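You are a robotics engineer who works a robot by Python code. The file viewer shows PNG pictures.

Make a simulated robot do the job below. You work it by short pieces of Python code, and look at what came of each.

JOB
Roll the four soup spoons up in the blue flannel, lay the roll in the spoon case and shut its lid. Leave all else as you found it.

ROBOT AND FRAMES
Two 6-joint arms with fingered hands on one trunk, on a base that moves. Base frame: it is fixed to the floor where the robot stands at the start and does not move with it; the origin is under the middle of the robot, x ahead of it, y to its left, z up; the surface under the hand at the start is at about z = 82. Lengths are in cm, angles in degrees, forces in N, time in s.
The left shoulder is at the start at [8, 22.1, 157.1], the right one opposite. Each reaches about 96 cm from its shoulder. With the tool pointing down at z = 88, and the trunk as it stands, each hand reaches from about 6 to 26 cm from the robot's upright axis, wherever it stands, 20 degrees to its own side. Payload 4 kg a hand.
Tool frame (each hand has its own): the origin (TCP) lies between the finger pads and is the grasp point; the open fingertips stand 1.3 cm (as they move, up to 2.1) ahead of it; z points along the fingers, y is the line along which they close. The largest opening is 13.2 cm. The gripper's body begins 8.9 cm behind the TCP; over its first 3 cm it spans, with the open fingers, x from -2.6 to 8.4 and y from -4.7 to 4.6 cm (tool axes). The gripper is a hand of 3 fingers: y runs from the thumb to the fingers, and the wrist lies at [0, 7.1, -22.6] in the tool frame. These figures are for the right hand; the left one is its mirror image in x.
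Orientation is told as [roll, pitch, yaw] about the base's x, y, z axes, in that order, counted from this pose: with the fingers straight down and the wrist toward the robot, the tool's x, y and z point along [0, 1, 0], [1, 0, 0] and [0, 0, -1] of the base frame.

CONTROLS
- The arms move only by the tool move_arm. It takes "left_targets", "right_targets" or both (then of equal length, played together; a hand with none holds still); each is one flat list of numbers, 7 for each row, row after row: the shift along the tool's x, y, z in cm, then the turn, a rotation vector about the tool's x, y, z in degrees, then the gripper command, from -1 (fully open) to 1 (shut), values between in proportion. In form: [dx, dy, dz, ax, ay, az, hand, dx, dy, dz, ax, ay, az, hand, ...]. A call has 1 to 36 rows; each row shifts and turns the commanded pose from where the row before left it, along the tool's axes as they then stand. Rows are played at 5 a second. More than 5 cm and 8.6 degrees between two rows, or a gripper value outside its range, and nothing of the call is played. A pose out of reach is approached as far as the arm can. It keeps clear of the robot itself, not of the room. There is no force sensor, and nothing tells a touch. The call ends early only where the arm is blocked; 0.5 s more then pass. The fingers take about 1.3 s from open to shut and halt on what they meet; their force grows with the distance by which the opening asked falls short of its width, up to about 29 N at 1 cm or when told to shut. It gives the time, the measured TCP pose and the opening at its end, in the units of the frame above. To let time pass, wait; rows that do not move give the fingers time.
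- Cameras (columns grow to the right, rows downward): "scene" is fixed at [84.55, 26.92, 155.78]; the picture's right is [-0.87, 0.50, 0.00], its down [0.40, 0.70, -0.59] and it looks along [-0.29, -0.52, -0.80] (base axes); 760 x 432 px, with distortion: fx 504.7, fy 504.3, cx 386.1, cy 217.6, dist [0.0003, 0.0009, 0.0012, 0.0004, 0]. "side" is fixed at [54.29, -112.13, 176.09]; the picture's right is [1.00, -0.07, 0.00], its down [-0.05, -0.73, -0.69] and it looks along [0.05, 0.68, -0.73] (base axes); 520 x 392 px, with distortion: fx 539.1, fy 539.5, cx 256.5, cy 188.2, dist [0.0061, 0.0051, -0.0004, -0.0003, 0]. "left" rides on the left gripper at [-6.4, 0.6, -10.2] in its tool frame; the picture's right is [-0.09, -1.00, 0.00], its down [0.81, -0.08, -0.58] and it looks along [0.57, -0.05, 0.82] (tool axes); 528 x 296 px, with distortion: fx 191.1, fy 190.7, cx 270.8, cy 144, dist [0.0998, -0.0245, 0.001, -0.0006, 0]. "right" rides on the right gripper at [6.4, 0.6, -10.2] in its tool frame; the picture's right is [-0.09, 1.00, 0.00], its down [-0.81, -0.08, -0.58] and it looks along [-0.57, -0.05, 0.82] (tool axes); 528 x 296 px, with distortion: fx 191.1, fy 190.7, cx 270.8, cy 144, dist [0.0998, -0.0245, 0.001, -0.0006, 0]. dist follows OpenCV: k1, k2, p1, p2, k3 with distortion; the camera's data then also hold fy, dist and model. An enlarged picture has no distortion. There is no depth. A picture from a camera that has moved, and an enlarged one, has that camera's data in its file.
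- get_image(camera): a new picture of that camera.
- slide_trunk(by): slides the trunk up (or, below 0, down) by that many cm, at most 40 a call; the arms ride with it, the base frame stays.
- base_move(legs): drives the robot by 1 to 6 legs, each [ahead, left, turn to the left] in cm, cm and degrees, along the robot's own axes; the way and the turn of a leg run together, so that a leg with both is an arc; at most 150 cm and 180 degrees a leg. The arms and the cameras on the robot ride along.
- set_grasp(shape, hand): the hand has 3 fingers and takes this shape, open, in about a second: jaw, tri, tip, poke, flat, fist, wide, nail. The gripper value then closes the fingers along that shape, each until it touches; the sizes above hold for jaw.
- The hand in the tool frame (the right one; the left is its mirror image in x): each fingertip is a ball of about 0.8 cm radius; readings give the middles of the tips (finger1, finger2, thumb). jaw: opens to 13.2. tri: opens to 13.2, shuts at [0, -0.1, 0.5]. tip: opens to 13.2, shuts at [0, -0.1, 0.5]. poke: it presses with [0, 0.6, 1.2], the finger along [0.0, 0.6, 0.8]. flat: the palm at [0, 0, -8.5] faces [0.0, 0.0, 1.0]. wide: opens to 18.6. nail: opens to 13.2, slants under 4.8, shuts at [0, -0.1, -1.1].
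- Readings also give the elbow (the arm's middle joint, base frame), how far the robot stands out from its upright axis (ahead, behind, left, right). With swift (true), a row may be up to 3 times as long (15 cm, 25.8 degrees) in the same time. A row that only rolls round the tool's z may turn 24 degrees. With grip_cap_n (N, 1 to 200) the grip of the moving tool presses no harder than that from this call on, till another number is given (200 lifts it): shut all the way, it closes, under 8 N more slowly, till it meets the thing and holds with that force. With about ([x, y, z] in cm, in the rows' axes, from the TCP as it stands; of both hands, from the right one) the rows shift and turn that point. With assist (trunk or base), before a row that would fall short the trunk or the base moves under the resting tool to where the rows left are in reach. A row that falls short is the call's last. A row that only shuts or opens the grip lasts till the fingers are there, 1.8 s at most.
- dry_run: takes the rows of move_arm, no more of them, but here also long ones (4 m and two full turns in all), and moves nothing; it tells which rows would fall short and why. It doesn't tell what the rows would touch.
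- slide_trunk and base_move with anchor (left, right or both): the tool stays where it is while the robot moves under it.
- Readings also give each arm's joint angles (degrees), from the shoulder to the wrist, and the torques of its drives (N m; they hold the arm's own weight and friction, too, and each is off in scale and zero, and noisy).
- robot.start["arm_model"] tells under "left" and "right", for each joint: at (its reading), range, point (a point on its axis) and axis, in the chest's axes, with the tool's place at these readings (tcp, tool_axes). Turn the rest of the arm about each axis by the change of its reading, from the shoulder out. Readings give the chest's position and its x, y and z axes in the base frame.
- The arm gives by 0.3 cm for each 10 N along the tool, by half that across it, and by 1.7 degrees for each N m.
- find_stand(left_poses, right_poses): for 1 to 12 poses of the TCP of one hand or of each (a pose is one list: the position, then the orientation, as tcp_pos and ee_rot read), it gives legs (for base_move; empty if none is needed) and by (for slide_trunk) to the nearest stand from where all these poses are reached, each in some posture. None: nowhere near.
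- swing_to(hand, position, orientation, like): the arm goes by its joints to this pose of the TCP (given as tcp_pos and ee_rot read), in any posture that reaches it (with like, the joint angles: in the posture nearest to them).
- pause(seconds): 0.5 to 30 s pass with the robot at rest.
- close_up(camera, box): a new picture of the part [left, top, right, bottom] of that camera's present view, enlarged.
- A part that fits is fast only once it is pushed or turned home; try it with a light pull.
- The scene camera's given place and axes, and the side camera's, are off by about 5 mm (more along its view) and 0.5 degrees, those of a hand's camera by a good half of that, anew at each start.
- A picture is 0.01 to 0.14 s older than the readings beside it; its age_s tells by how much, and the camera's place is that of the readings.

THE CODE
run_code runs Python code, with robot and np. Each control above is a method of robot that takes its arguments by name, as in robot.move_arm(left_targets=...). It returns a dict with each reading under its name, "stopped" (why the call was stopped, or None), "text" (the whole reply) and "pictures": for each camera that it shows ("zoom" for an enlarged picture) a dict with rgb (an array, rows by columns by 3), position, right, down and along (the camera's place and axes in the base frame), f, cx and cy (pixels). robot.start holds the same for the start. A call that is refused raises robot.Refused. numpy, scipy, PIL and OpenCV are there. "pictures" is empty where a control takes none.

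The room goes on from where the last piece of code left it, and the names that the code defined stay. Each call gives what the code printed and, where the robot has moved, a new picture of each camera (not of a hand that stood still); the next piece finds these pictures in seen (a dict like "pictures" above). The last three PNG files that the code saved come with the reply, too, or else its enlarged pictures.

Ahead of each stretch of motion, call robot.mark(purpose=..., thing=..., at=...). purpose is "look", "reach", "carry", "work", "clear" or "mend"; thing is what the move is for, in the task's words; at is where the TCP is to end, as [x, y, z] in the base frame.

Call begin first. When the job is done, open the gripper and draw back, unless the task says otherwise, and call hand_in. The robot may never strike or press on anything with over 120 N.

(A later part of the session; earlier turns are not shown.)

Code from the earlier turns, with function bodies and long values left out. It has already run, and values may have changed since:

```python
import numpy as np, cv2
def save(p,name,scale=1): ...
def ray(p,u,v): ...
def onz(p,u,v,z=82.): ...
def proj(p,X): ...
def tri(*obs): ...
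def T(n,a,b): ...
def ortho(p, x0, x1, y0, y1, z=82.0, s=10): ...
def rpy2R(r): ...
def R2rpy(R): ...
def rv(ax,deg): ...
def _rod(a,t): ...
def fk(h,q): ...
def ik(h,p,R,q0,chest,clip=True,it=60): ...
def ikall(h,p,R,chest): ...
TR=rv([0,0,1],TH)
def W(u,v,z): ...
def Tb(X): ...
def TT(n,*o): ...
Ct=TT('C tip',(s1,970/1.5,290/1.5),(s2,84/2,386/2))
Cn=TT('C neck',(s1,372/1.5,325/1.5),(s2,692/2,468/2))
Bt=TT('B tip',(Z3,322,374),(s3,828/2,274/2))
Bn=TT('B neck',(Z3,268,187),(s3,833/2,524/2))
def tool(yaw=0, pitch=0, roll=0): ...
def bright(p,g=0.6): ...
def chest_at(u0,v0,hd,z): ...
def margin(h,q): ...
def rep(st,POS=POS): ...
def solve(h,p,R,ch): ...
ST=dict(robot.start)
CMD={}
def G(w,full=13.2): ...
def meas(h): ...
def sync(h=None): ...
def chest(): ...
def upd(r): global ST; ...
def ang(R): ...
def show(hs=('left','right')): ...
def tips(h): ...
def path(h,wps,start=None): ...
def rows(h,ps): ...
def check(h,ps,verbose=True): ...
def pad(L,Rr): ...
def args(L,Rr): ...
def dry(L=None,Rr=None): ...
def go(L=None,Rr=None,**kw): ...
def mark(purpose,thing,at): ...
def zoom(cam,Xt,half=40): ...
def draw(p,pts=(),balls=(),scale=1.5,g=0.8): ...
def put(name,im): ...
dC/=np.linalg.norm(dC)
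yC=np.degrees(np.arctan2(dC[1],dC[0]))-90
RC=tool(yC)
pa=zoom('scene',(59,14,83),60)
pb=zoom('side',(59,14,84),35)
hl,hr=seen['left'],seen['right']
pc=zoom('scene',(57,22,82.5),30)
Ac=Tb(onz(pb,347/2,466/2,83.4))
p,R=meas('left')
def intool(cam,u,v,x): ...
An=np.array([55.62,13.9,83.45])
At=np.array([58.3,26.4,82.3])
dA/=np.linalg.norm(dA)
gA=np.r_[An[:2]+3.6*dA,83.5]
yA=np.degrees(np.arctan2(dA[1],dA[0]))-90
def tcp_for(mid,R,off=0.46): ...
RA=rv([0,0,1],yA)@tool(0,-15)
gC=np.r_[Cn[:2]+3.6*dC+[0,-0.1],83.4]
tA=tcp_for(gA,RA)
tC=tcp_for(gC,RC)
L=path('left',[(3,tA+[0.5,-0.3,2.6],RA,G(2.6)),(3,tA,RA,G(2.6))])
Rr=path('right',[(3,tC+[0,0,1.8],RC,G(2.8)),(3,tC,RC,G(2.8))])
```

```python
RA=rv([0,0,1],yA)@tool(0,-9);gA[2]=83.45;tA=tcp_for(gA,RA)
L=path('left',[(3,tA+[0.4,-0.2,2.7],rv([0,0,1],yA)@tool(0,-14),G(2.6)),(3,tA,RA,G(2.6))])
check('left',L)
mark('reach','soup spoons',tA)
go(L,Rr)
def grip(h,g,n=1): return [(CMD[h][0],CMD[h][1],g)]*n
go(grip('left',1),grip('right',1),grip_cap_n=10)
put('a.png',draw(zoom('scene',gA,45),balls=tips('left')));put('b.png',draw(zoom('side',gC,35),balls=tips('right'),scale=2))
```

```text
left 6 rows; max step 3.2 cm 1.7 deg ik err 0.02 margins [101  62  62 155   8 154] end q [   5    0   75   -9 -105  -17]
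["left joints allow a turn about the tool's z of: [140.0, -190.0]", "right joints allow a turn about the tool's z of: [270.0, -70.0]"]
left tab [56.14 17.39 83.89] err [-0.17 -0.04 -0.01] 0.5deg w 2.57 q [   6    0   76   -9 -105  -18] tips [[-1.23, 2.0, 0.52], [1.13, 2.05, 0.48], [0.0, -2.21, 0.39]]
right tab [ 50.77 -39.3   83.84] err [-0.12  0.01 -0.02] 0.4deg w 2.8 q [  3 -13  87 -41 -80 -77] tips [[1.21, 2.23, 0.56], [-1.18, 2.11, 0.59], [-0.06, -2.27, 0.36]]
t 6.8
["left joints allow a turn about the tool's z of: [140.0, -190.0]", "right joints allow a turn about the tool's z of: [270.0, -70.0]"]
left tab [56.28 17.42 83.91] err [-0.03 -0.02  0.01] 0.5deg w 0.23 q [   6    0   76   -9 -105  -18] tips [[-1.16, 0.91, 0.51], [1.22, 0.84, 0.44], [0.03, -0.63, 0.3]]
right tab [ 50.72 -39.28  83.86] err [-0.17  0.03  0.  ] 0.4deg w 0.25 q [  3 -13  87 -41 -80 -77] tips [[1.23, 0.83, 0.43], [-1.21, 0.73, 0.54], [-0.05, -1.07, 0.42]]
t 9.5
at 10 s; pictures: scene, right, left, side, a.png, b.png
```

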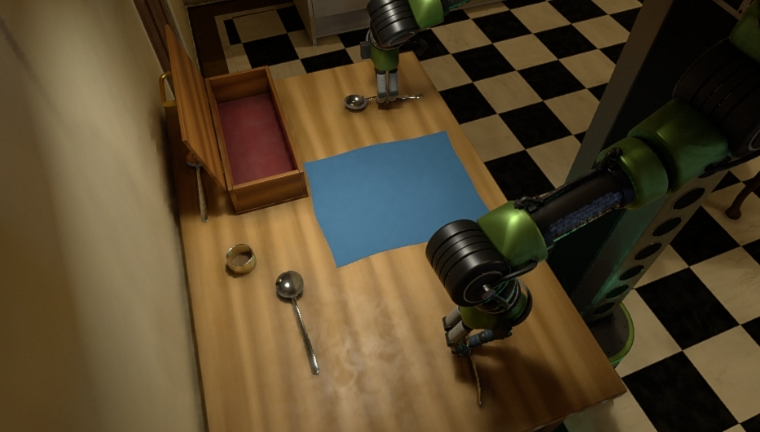

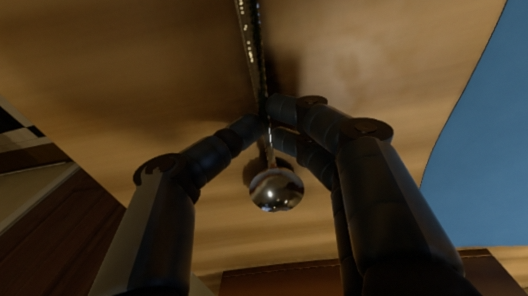

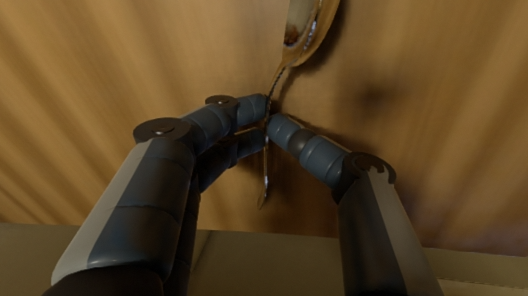

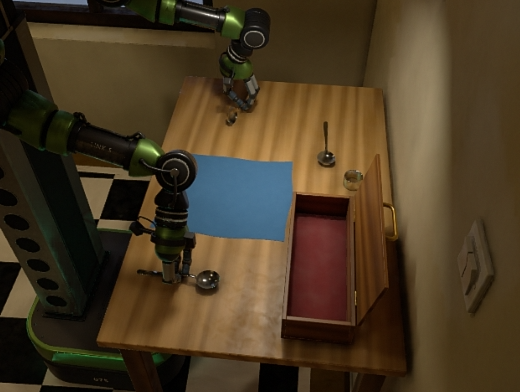

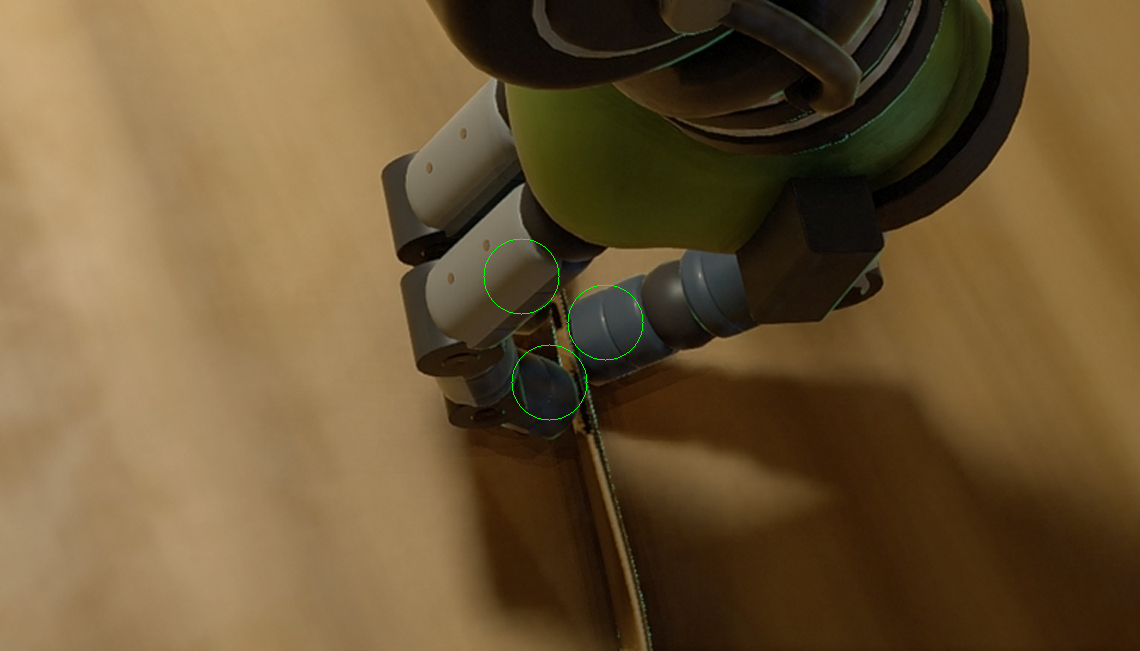

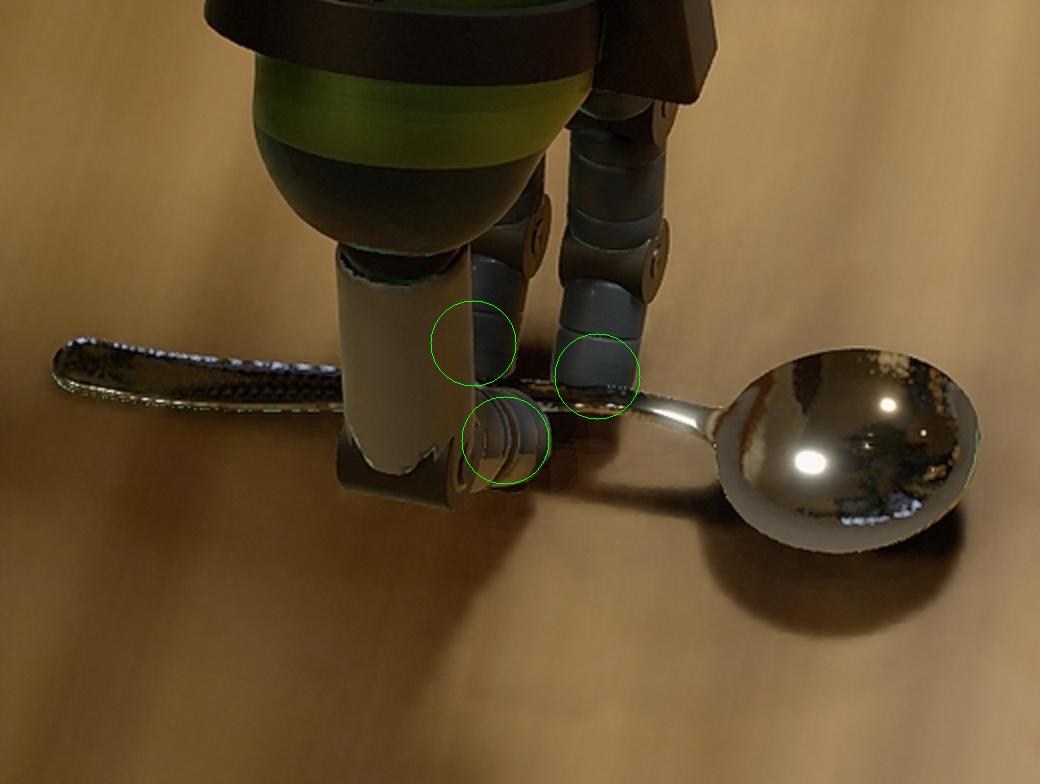

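```python
pb=zoom('side',(56,16,84),32);pa=zoom('scene',(56.5,18,83),62)
hl=robot.get_image(camera='left')['pictures']['left']
put('a.png',draw(pa,balls=tips('left')));put('b.png',draw(pb,balls=tips('left'),scale=2));put('c.png',draw(hl,scale=2,g=0.6))
```

```text
at 10 s; pictures: a.png, b.png, c.png
```

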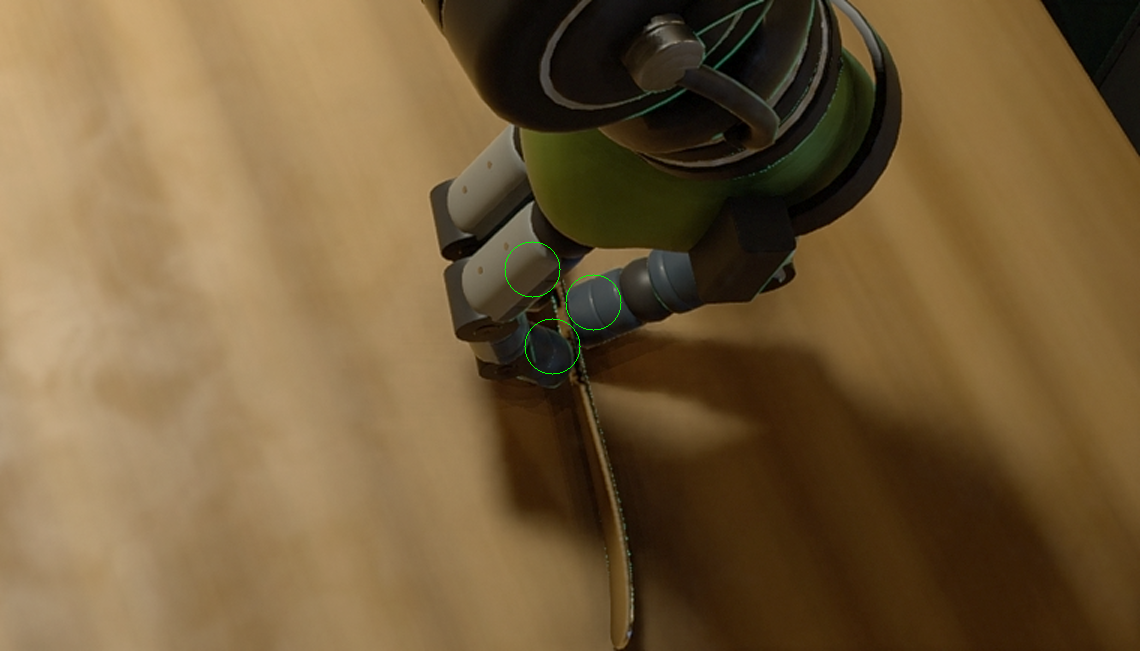

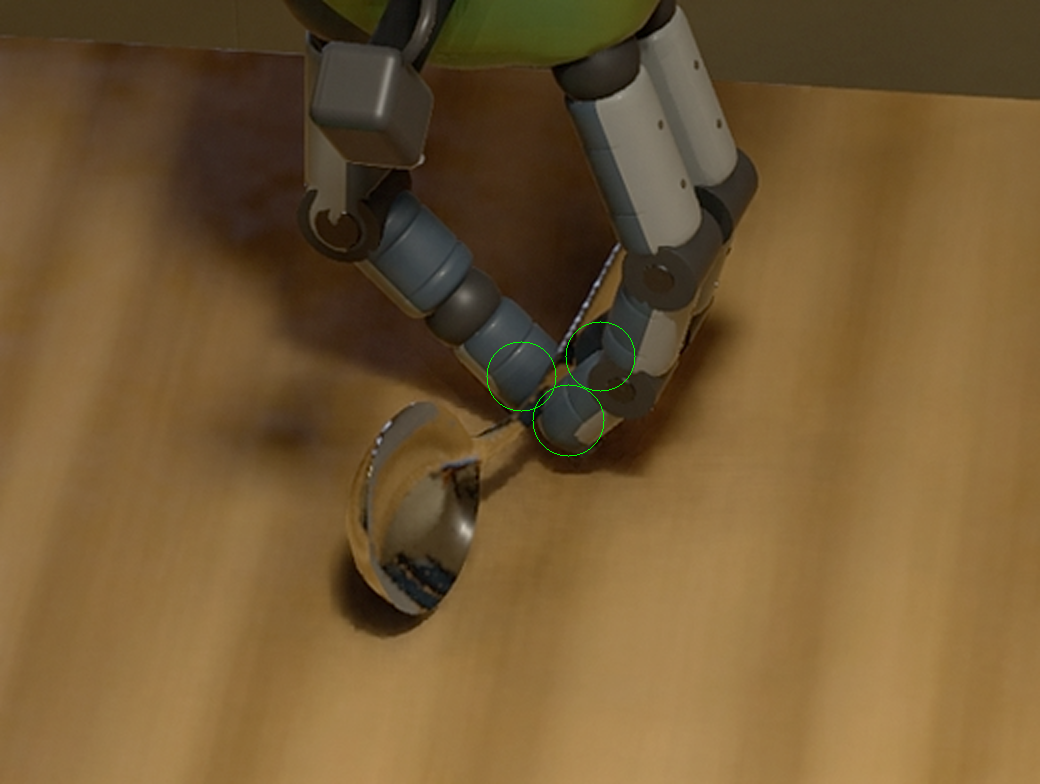

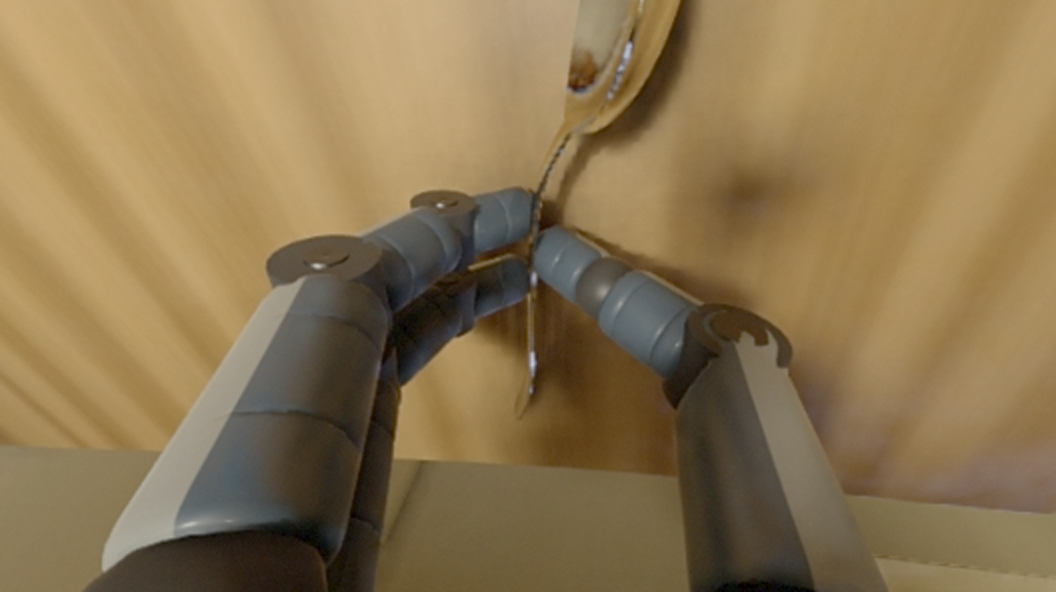

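```python
def totool(h,Xt): p,R=meas(h);return R.T@(W(*Xt)-p)
n_=TT('neck',(pb,474/2,447/2),(hl,570/2,122/2))
t_=TT('tip',(pa,622/1.5,649/1.5),(hl,521/2,416/2))
print(totool('left',n_),totool('left',t_))
# rim circle fit: points on rim in the side picture
rim=[(421,401),(385,428),(368,480),(370,545),(392,595),(420,615),(452,585),(474,535),(479,470),(458,415)]
rim_h=[(567,110),(571,50),(580,0)]
from scipy.optimize import least_squares
def fitcircle(obs,c0,n0,r=2.5,prior=None):
    def f(x):
        c=x[:3];n=np.array(n0)+x[3]*e1+x[4]*e2;n/=np.linalg.norm(n);a=np.cross(n,e1);a/=np.linalg.norm(a);b=np.cross(n,a)
        th=np.linspace(0,2*np.pi,720);C=c+r*(np.outer(np.cos(th),a)+np.outer(np.sin(th),b));out=[]
        for cam,pts in obs:
            uv=proj(cam,C@TR.T);d=(W(*c)-cam['position'])@cam['along']/cam['f']
            out+=[np.min(np.linalg.norm(uv-np.array(q),axis=1))*d for q in pts]
        if prior is not None: out+=list(prior(c,n))
        return out
    n0=np.array(n0,float);n0/=np.linalg.norm(n0);e1=np.cross(n0,[0.1,1,0.1]);e1/=np.linalg.norm(e1);e2=np.cross(n0,e1)
    s=least_squares(f,[*c0,0,0],diff_step=None,x_scale=[1,1,1,.3,.3]);n=n0+s.x[3]*e1+s.x[4]*e2
    return s.x[:3],n/np.linalg.norm(n),np.abs(s.fun).max()
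c,n,e=fitcircle([(pb,np.array(rim)/2)],[54,11.5,84.4],[1,-.3,0.1],prior=lambda c,n:[np.linalg.norm(c-n_)-2.55,c[2]-2.5*np.sqrt(1-n[2]**2)-82])
print(c,n,e,totool('left',c),meas('left')[1].T@W(*n))
bA=totool('left',c);tipA=totool('left',t_);nA=meas('left')[1].T@W(*n)
pc=zoom('scene',(51,-39.3,83),32);pd=zoom('side',(51,-39.3,83),36)
put('a.png',draw(pc));put('b.png',draw(pd,scale=2))
```

```text
neck base [56.55  2.73 84.89] table [55.09 13.09 84.89] [0.26, 0.26]
tip base [62.52 15.22 82.12] table [58.66 26.47 82.12] [0.12, 0.12]
[-4.49 -0.08 -0.97] [9.36 0.12 1.77]
[54.49 10.93 84.78] [ 0.94 -0.28  0.19] 0.3302719862805361 [-6.72 -0.22 -0.87] [-0.07  1.   -0.04]
at 10 s; pictures: a.png, b.png
```

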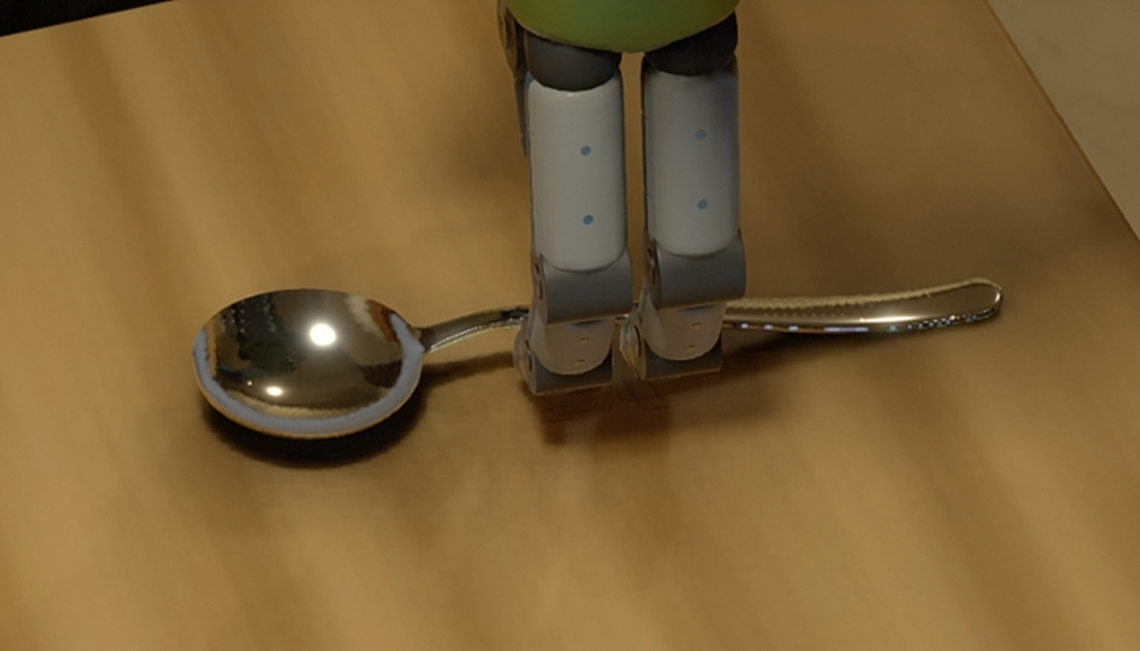

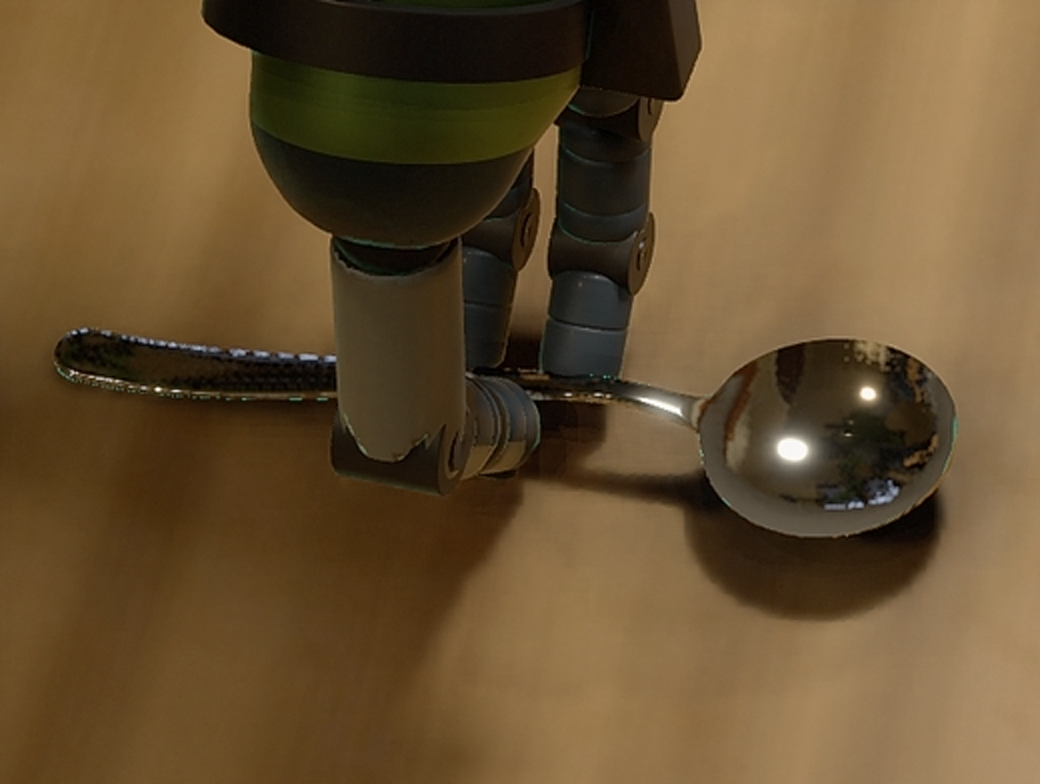

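```python
Cn2=TT('C neck',(pc,424/1.5,340/1.5),(pd,700/2,413/2));Ct2=TT('C tip',(pc,1002/1.5,293/1.5),(pd,54/2,355/2))
Cc2=TT('C bowl',(pc,308/1.5,358/1.5),(pd,829/2,434/2))
bC=totool('right',Cc2);tipC=totool('right',Ct2);print(bC,tipC)
def place_pose(b,t,Rb,bowl,tipuv):
    """turn Rb about the vertical so that the spoon points from bowl to tipuv; return TCP (table) and R"""
    d=Tb(Rb@(t-b));want=np.array(tipuv)-np.array(bowl[:2])
    a=np.degrees(np.arctan2(want[1],want[0])-np.arctan2(d[1],d[0]));R=rv([0,0,1],a)@Rb
    return np.array(bowl)-Tb(R@b),R,(a+180)%360-180
pA,RpA,a=place_pose(bA,tipA,tool(180,48),(60.9,-8.2,84.6),(62.0,-23.9));print(pA,a,'tip z',pA[2]+Tb(RpA@tipA)[2])
def Ryp(y,p): return rv([0,0,1],y)@tool(0,-p)   # yaw, then fingers-side raised by p
p0=Tb(CMD['left'][0])
yE=-180+a
L=path('left',[(2,p0+[0.1,-0.2,3],Ryp(yA-8,14),None),(5,(58,10,89.3),Ryp(-58,17),None),(6,(59.5,-4,89.5),Ryp(-106,24),None),(8,pA+[0,0.6,3],Ryp(yE,42),None),(4,pA,RpA,None)])
p1=Tb(CMD['right'][0])
Rr=path('right',[(3,p1+[0,0,4],tool(yC+8),None),(12,(56,-35,91),tool(176),None)])
dry(L,Rr)
```

```text
C neck base [ 46.12 -48.93  83.52] table [ 54.33 -39.61  83.52] [0.1, 0.1]
C tip base [ 33.58 -45.67  81.94] table [ 41.41 -38.72  81.94] [0.08, 0.08]
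C bowl base [ 48.54 -49.59  83.56] table [ 56.83 -39.82  83.56] [0.1, 0.1]
[-6.13  0.14  0.33] [ 9.33 -0.48  1.87]
[ 61.49 -14.94  84.18] 11.747108504185178 tip z 83.08619835645419
left 25 rows; max step 2.6 cm 8.1 deg ik err 4.83 margins [ 78  60   7 146  10  29] end q [ -28   42    9    5  -57 -143]
right 15 rows; max step 1.6 cm 7.0 deg ik err 0.00 margins [ 99  45  42 123  35 -15] end q [   8  -19  103    4  -45 -187]
left hand would fall short: row 22, 23, 24, 25 (row 22: the arm is stretched; short by 0.6 cm and 1.0 degrees; the last pose is in reach with the trunk moved by -15.0 cm; with assist the robot looks for a place from which the rows are in reach)
right hand would fall short: row 15 (row 15: joint 6 at its end (1 is at the shoulder); short by 0.8 cm and 6.0 degrees; another posture of the arm reaches the last pose; with assist the robot looks for a place from which the rows are in reach)
left fingertips at the last pose, as now bent (base frame): [[56.7, -24.8, 84.7], [56.8, -27.2, 84.7], [57.9, -26.0, 83.7]]
right fingertips at the last pose, as now bent (base frame): [[47.3, -45.6, 90.6], [48.0, -43.3, 90.6], [49.4, -44.9, 90.7]]
at 10 s; pictures: scene, side
```

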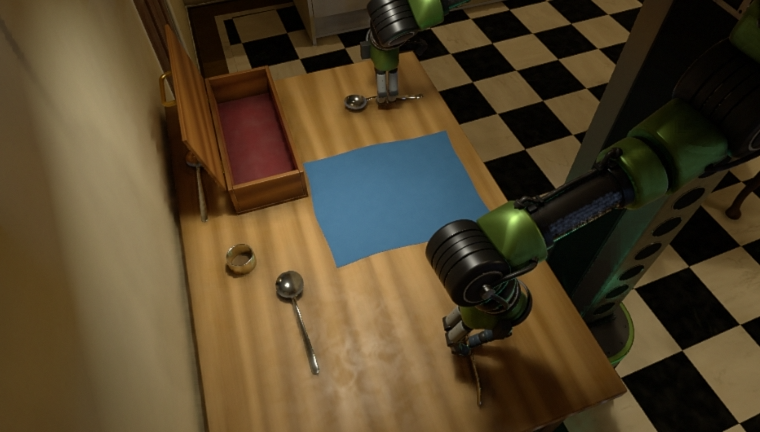

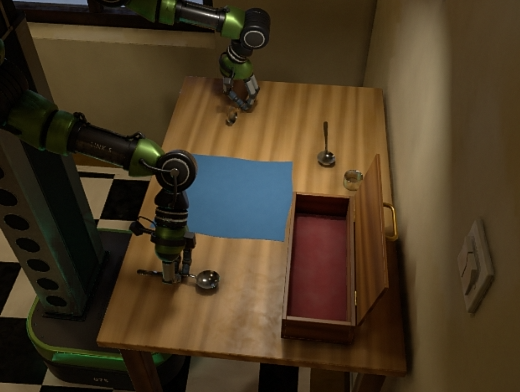

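```python
L=path('left',[(2,p0+[0.1,-0.2,3],Ryp(yA-8,14),None),(5,(58,9,89.3),Ryp(-58,17),None),(6,(59.5,-5,89.5),Ryp(-106,22),None),(7,pA+[-0.5,1.0,4.5],Ryp(yE+6,30),None)])
Rr=path('right',[(3,p1+[0,0,4],tool(yC+8),None),(10,(55,-35,91),tool(152),None)])
check('left',L);check('right',Rr)
r=robot.dry_run(**args(L,Rr));print(r['text'])
ch=chest_at(15.9,-8.9,-0.2,135)
for n,h,p,R in [('wait','left',*L[-1][:2]),('wait','right',*Rr[-1][:2]),('putA','left',W(*pA),RpA),('putA up','left',W(*(pA+[3,0,6])),RpA),('putC','right',W(61.5,-14,85),tool(182)),('B','left',W(79.7,5.3,83.8),tool(181)),('D','left',W(91.4,-21,83),tool(177,0,-30))]:
    q,e=solve(h,p,R,ch);print(n,np.round(q),round(e,2),np.round(margin(h,q).min()))
```

```text
left 20 rows; max step 2.6 cm 8.1 deg ik err 0.00 margins [ 76  60  53 146  10  44] end q [ -31   21   55   -8  -70 -128]
right 13 rows; max step 1.6 cm 6.1 deg ik err 0.00 margins [104  46  43 123  35  27] end q [   2  -19  104  -21  -50 -145]
every row is in reach
left fingertips at the last pose, as now bent (base frame): [[56.2, -23.8, 88.8], [56.6, -26.2, 88.9], [57.8, -24.8, 88.2]]
right fingertips at the last pose, as now bent (base frame): [[46.0, -44.9, 90.6], [47.6, -43.1, 90.6], [48.2, -45.1, 90.7]]
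wait [ -31.   20.   95.   -8. -108. -134.] 0.0 7.0
wait [   1.  -15.  138.  -17.  -87. -158.] 0.0 9.0
putA [ -27.   28.   69.    5. -104. -140.] 0.0 11.0
putA up [ -26.   34.   70.    5. -110. -141.] 0.0 5.0
putC [ -29.   -3.  116.  -17.  -77. -155.] 0.0 17.0
B [  -9.   18.   88.   -7.  -67. -169.] 0.02 3.0
D [ -20.   57.   12.   25.  -22. -170.] 0.06 2.0
at 10 s; pictures: scene, side
```

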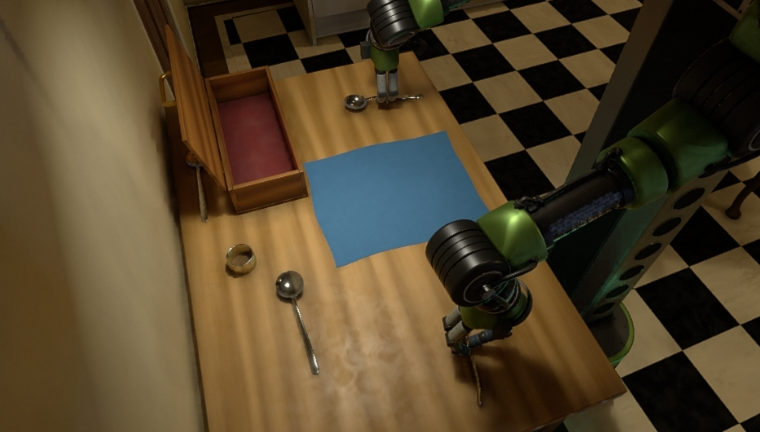

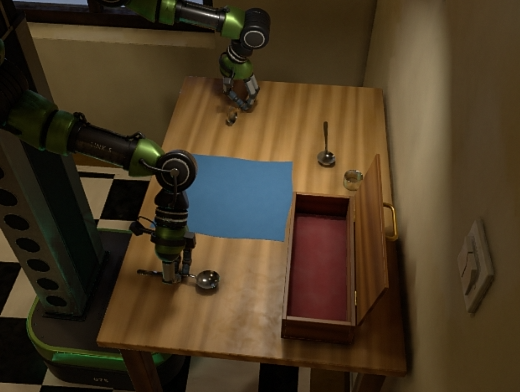

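```python
mark('carry','soup spoons',pA)
go(L,Rr)
r=upd(robot.slide_trunk(by=-22,anchor='both'));show();print(ST['chest position'])
pa=zoom('scene',Tb(CMD['left'][0]),55);pb=zoom('side',Tb(CMD['left'][0]),50)
p,R=meas('left');pts=[Tb(p+R@bA),Tb(p+R@tipA)]
put('a.png',draw(pa,pts=pts,balls=tips('left')));put('b.png',draw(pb,pts=pts,balls=tips('left'),scale=2))
```

```text
["left joints allow a turn about the tool's z of: [30.0, -50.0]", "right joints allow a turn about the tool's z of: [100.0, -10.0]"]
left tab [ 61.08 -13.83  88.93] err [0.09 0.11 0.25] 0.4deg w 0.28 q [ -31   20   58   -8  -71 -129] tips [[-1.21, 0.86, 0.32], [1.18, 0.74, 0.41], [-0.02, -0.71, 0.31]]
right tab [ 54.73 -35.08  91.14] err [-0.27 -0.08  0.14] 0.7deg w 0.25 q [   2  -21  105  -22  -49 -145] tips [[1.23, 0.83, 0.43], [-1.21, 0.73, 0.54], [-0.05, -1.07, 0.42]]
t 14.2
left tab [ 60.85 -13.82  88.93] err [-0.14  0.12  0.25] 0.4deg w 0.28 q [ -31   20   95   -8 -108 -134] tips [[-1.21, 0.86, 0.32], [1.18, 0.74, 0.41], [-0.02, -0.71, 0.31]]
right tab [ 54.77 -35.08  91.17] err [-0.23 -0.08  0.17] 0.7deg w 0.16 q [   2  -16  139  -16  -86 -158] tips [[1.24, 0.75, 0.49], [-1.21, 0.73, 0.54], [0.06, -1.2, 0.43]]
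t 17.9
[14.31, -11.74, 135.09]
at 18 s; pictures: scene, right, left, side, a.png, b.png
```

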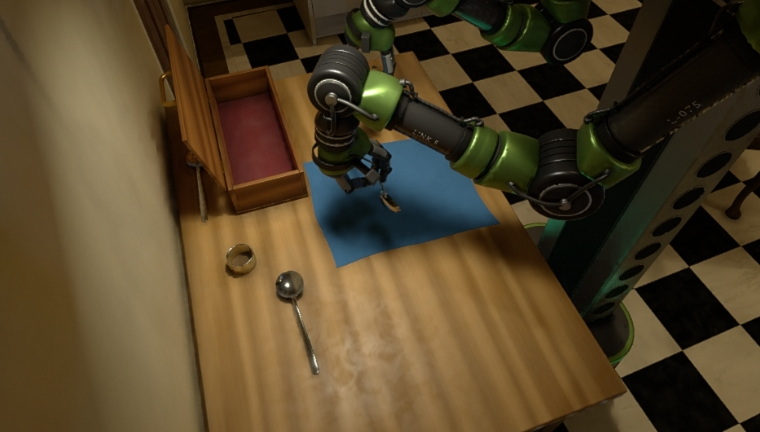

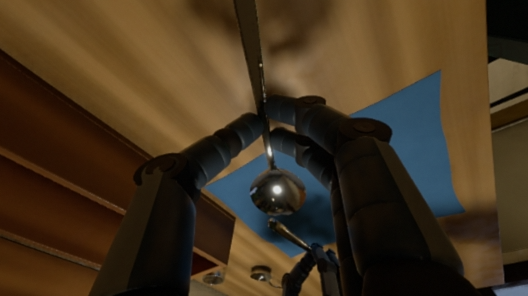

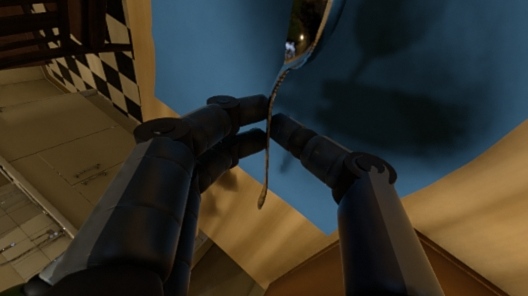

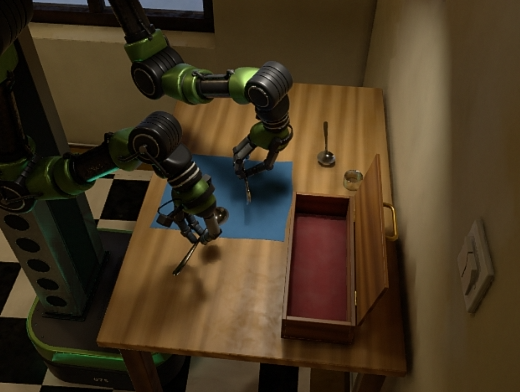

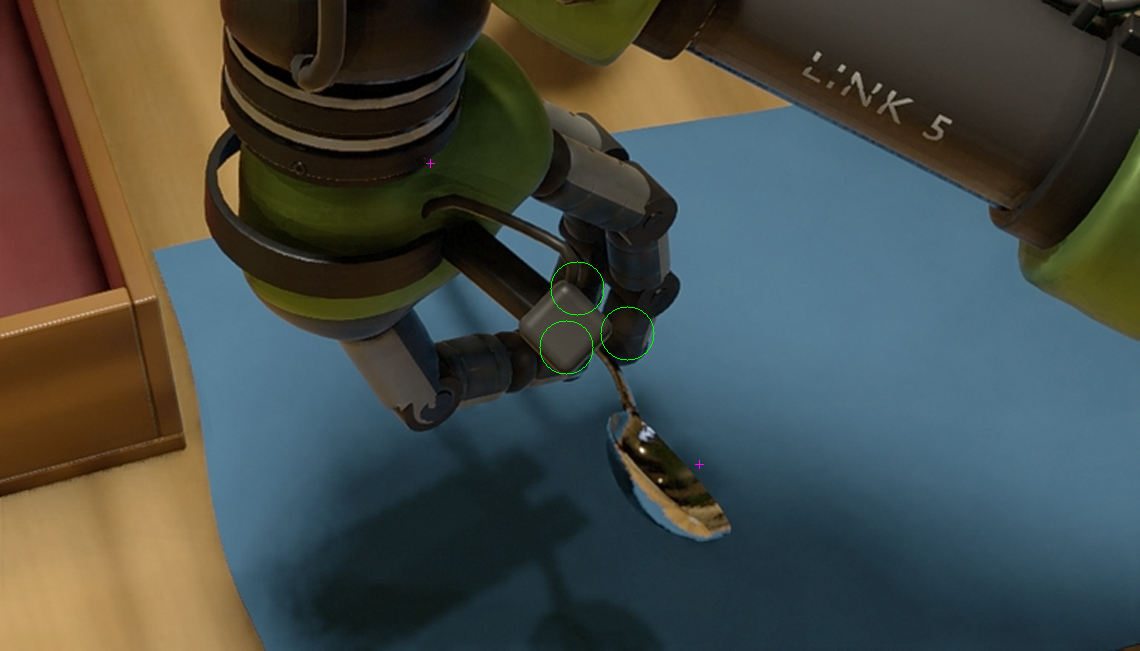

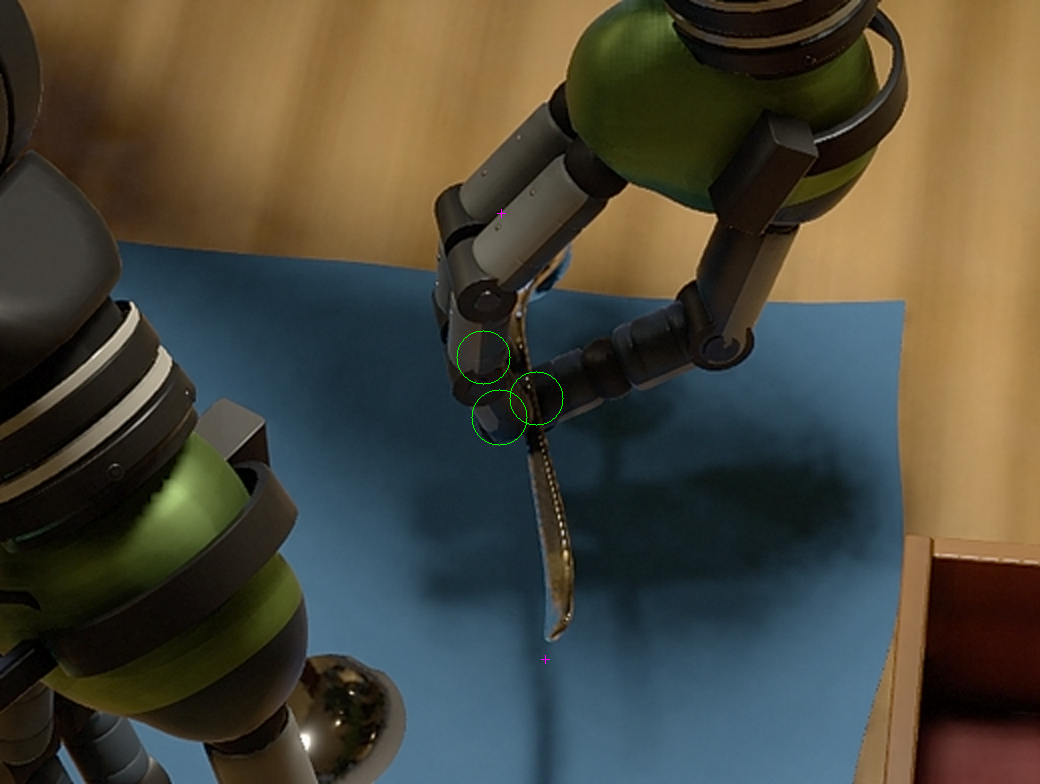

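```python
sync();hl=seen['left']
t_=TT('tip',(pb,555/2,640/2),(hl,260.5,208))
n_=TT('neck',(pa,632/1.5,412/1.5),(hl,285,68))
print(totool('left',t_),totool('left',n_))
c_=TT('bowl tip',(pa,722/1.5,535/1.5),(seen['right'],268,222))
tipA=totool('left',t_);nk=totool('left',n_);d=(nk-tipA)/np.linalg.norm(nk-tipA);bA=nk+2.5*d;print(bA,totool('left',c_))
put('c.png',draw(hl,scale=2,g=0.6))
```

```text
tip base [ 57.71 -33.88  87.88] table [ 62.96 -22.69  87.88] [0.06, 0.06]
neck base [ 57.68 -20.56  89.73] table [60.48 -9.6  89.73] [0.15, 0.15]
[9.08 0.07 1.27] [-4.13 -0.4  -1.16]
bowl tip base [ 58.92 -24.72  81.97] table [ 62.46 -13.45  81.97] [5.97, 5.97]
[-6.59 -0.48 -1.62] [ 0.13 -4.95  5.17]
at 18 s; pictures: c.png
```

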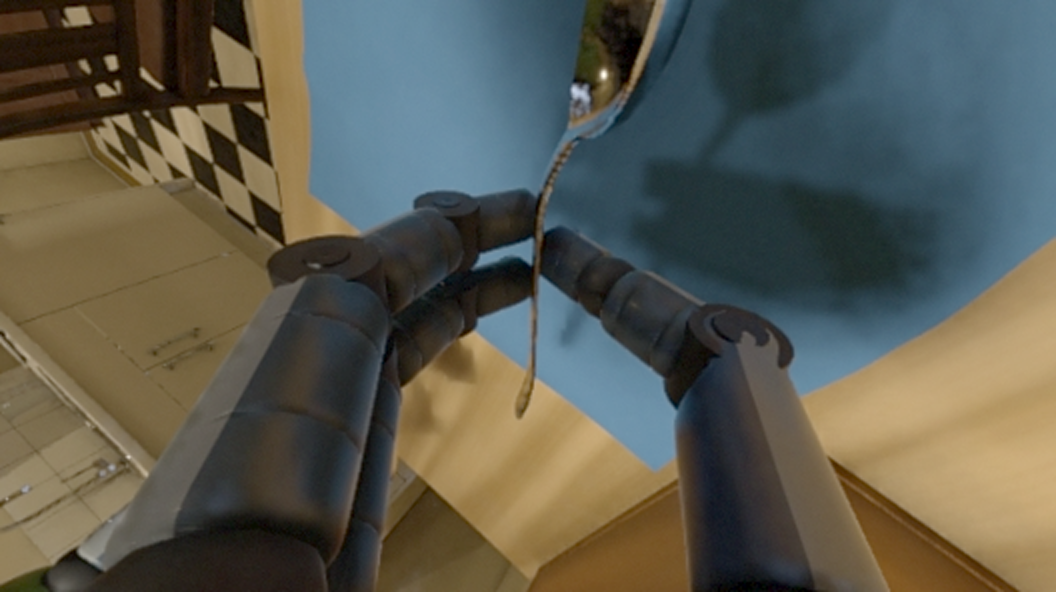

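```python
bA=np.array([-6.6,-0.35,-0.9]);tipA=np.array([9.2,0.1,1.6])
pA,RpA,a=place_pose(bA,tipA,tool(180,47),(60.9,-8.2,84.6),(62.0,-23.9));print(pA,a)
L=path('left',[(3,pA+[0,0.2,1.3],None if 0 else Ryp(-180+a,44),None),(2,pA,RpA,None)])
check('left',L)
mark('carry','soup spoon',pA);go(L)
mark('clear','soup spoon',pA+[4,1,5])
go(grip('left',G(1.8)))
pa=zoom('scene',(61,-14,83),55);pb=zoom('side',(61,-14,83),50)
put('a.png',draw(pa,balls=tips('left')));put('b.png',draw(pb,balls=tips('left'),scale=2))
```

```text
[ 61.36 -14.84  84.24] 11.704384689928162
left 5 rows; max step 1.4 cm 5.0 deg ik err 0.02 margins [ 77  88  59 159   8  32] end q [ -28   28   70    5 -103 -140]
["left joints allow a turn about the tool's z of: [40.0, -30.0]"]
left tab [ 61.36 -14.97  84.27] err [-0.   -0.12  0.03] 0.3deg w 0.28 q [ -28   27   71    4 -104 -140] tips [[-1.22, 0.75, 0.39], [1.18, 0.74, 0.41], [-0.02, -0.71, 0.31]]
t 19.7
["left joints allow a turn about the tool's z of: [40.0, -30.0]"]
left tab [ 61.44 -14.85  84.3 ] err [ 0.08 -0.01  0.06] 0.2deg w 1.78 q [ -28   28   71    4 -104 -140] tips [[-1.23, 1.6, 0.52], [1.14, 1.57, 0.55], [0.09, -1.58, 0.27]]
t 21.4
at 21 s; pictures: scene, left, side, a.png, b.png
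```

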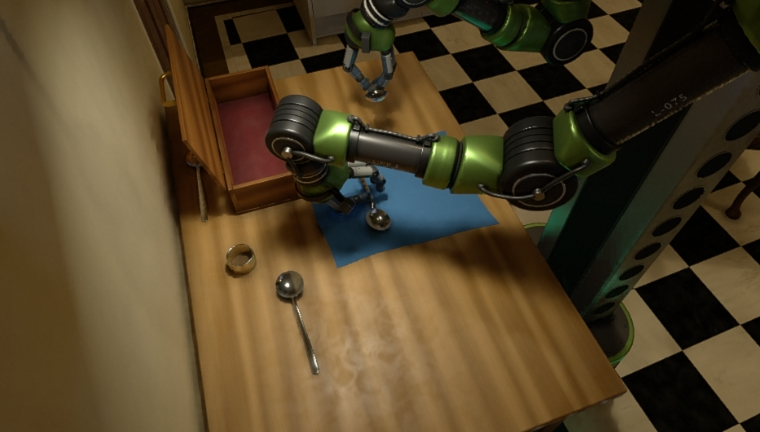

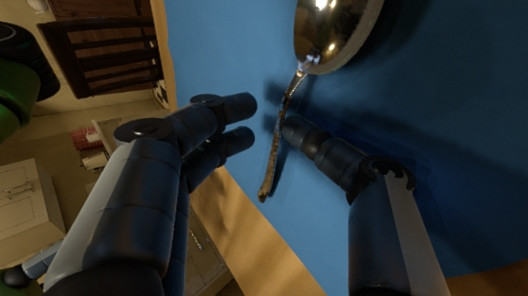

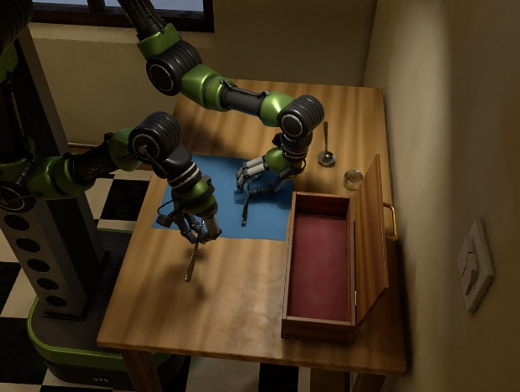

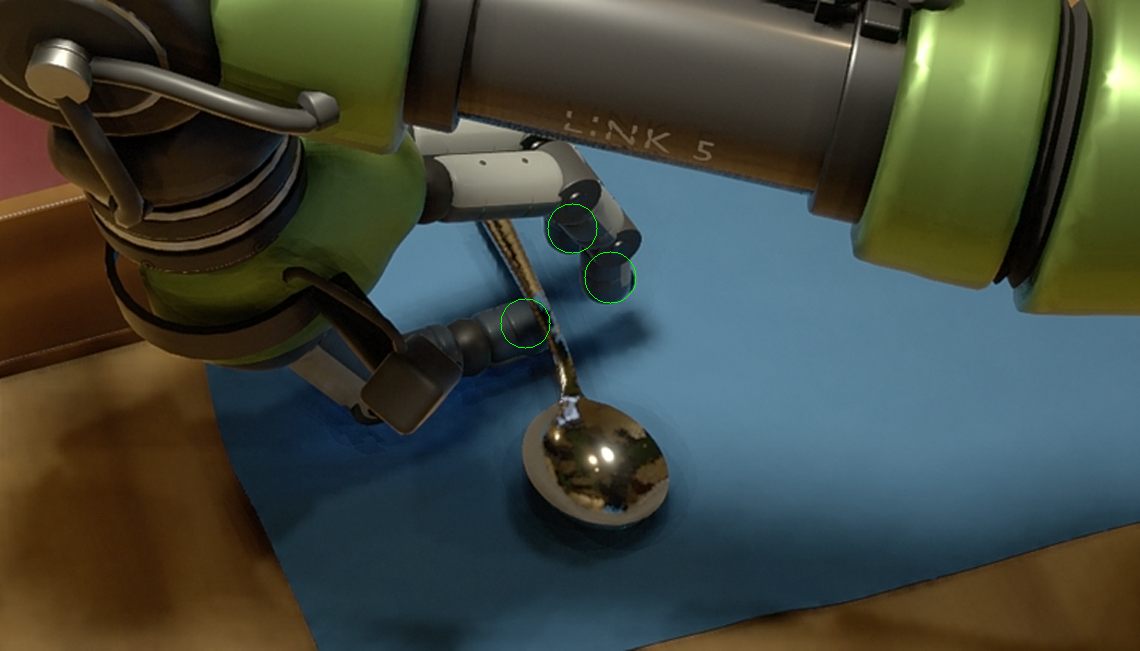

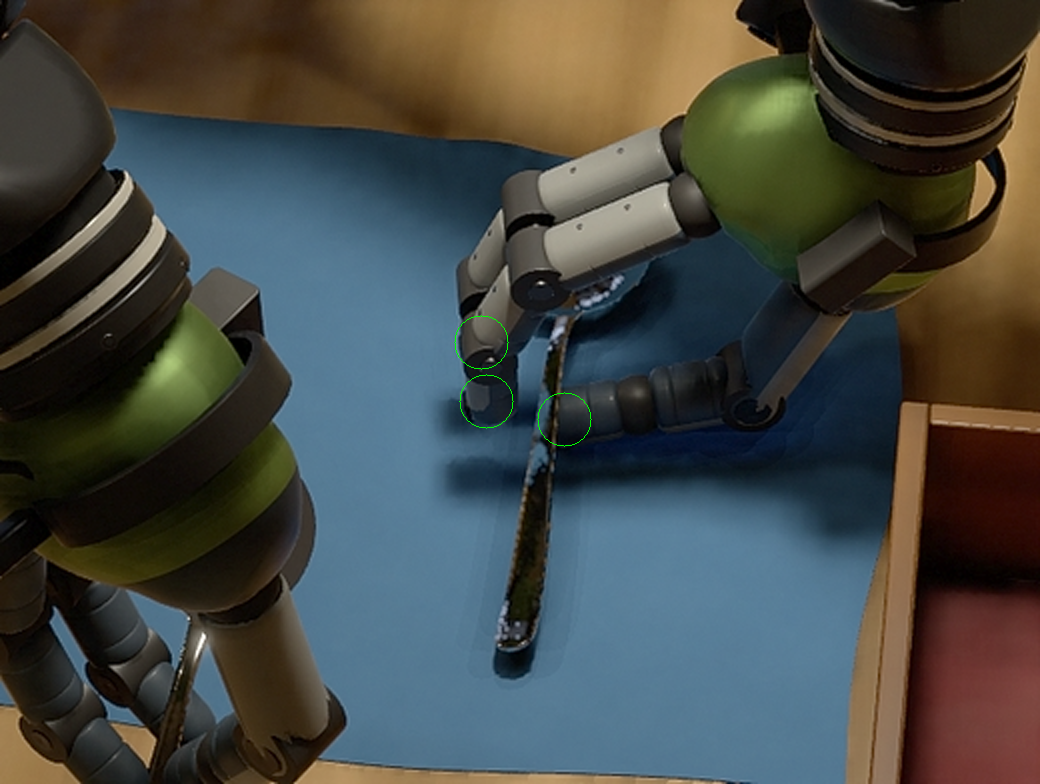

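```python
dB=(Bt-Bn)[:2];dB/=np.linalg.norm(dB);gB=np.r_[Bn[:2]+3.5*dB,83.45];yB=np.degrees(np.arctan2(dB[1],dB[0]))+90
RB=tool(yB+1.5);tB=tcp_for(gB,RB);print(gB,yB)
p0=Tb(CMD['left'][0])
L=path('left',[(2,p0+[2,0.4,2.4],RpA,G(2.2)),(4,(70,-7,90),Ryp(-170,24),G(2.8)),(5,tB+[0,0,4],RB,G(2.8))])
pC,RpC,a=place_pose(bC,tipC,tool(180),(61.8,-8.3,84.0),(60.6,-24));print(pC,a)
Rr=path('right',[(3,None,None,None),(4,(58,-26,90.5),tool(166),None),(4,pC+[0,-0.5,4],RpC,None)])
dry(L,Rr)
```

```text
[79.68  5.23 83.45] 181.40787071282847
[ 61.23 -14.4   84.33] -6.693173610900573
left 11 rows; max step 3.5 cm 5.8 deg ik err 0.00 margins [ 80  86  54 154   9   4] end q [ -10   20   92   -9  -73 -168]
right 11 rows; max step 3.2 cm 3.5 deg ik err 0.01 margins [ 78  51   8 142  28  12] end q [ -29   -1  120  -22  -85 -149]
every row is in reach
left fingertips at the last pose, as now bent (base frame): [[78.0, -8.2, 87.4], [77.7, -10.5, 87.4], [81.0, -9.8, 87.6]]
right fingertips at the last pose, as now bent (base frame): [[56.3, -26.7, 87.7], [57.3, -24.5, 87.8], [58.2, -26.1, 87.9]]
at 21 s; pictures: scene, side
```

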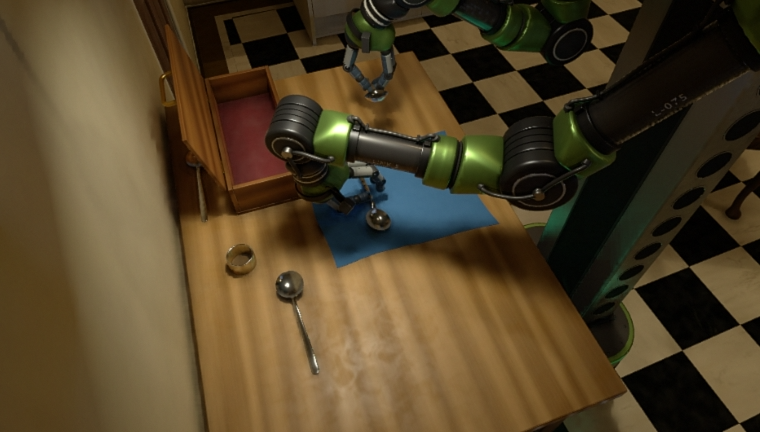

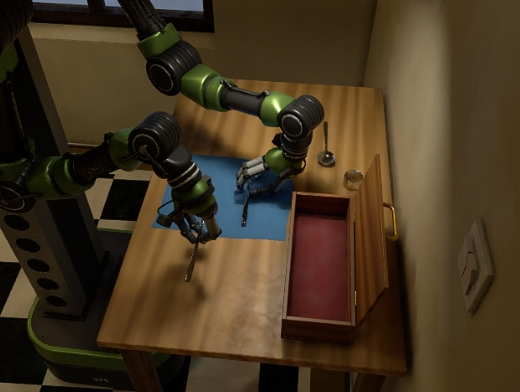

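```python
A1n=TT('A neck',(pa,571/1.5,400/1.5),(pb,565/2,320/2));A1t=Tb(onz(pb,513/2,652/2,82.7));A1c=Tb(onz(pa,596/1.5,459/1.5,83.6));print(A1t,A1c)
mark('reach','soup spoon',tB)
go(L,Rr)
pa=zoom('scene',(61,-14,85),55);pb=zoom('side',(61,-14,85),50)
put('a.png',draw(pa,balls=tips('right')));put('b.png',draw(pb,balls=tips('right'),scale=2))
put('c.png',np.vstack([draw(seen['left'] if 0 else robot.get_image(camera='left')['pictures']['left'],pts=[Bt,Bn,gB],scale=2),draw(robot.get_image(camera='right')['pictures']['right'],pts=[A1n,A1t,A1c],scale=2)]))
```

```text
A neck base [ 58.85 -22.29  83.35] table [ 61.95 -11.08  83.35] [0.05, 0.05]
[ 62.   -23.76  82.7 ] [62.05 -8.52 83.6 ]
["left joints allow a turn about the tool's z of: [0.0, -90.0]", "right joints allow a turn about the tool's z of: [50.0, -20.0]"]
left tab [79.7   5.24 87.9 ] err [ 0.02  0.01 -0.01] 0.3deg w 2.85 q [ -10   19   93   -8  -73 -168] tips [[-1.22, 2.19, 0.52], [1.26, 2.14, 0.48], [-0.08, -2.27, 0.35]]
right tab [ 60.99 -14.72  88.2 ] err [-0.24  0.18 -0.13] 0.3deg w 0.11 q [ -30   -2  121  -23  -86 -149] tips [[1.24, 0.75, 0.49], [-1.2, 0.41, 0.38], [0.03, -0.96, 0.33]]
t 24.2
at 24 s; pictures: scene, right, left, side, a.png, b.png, c.png
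```

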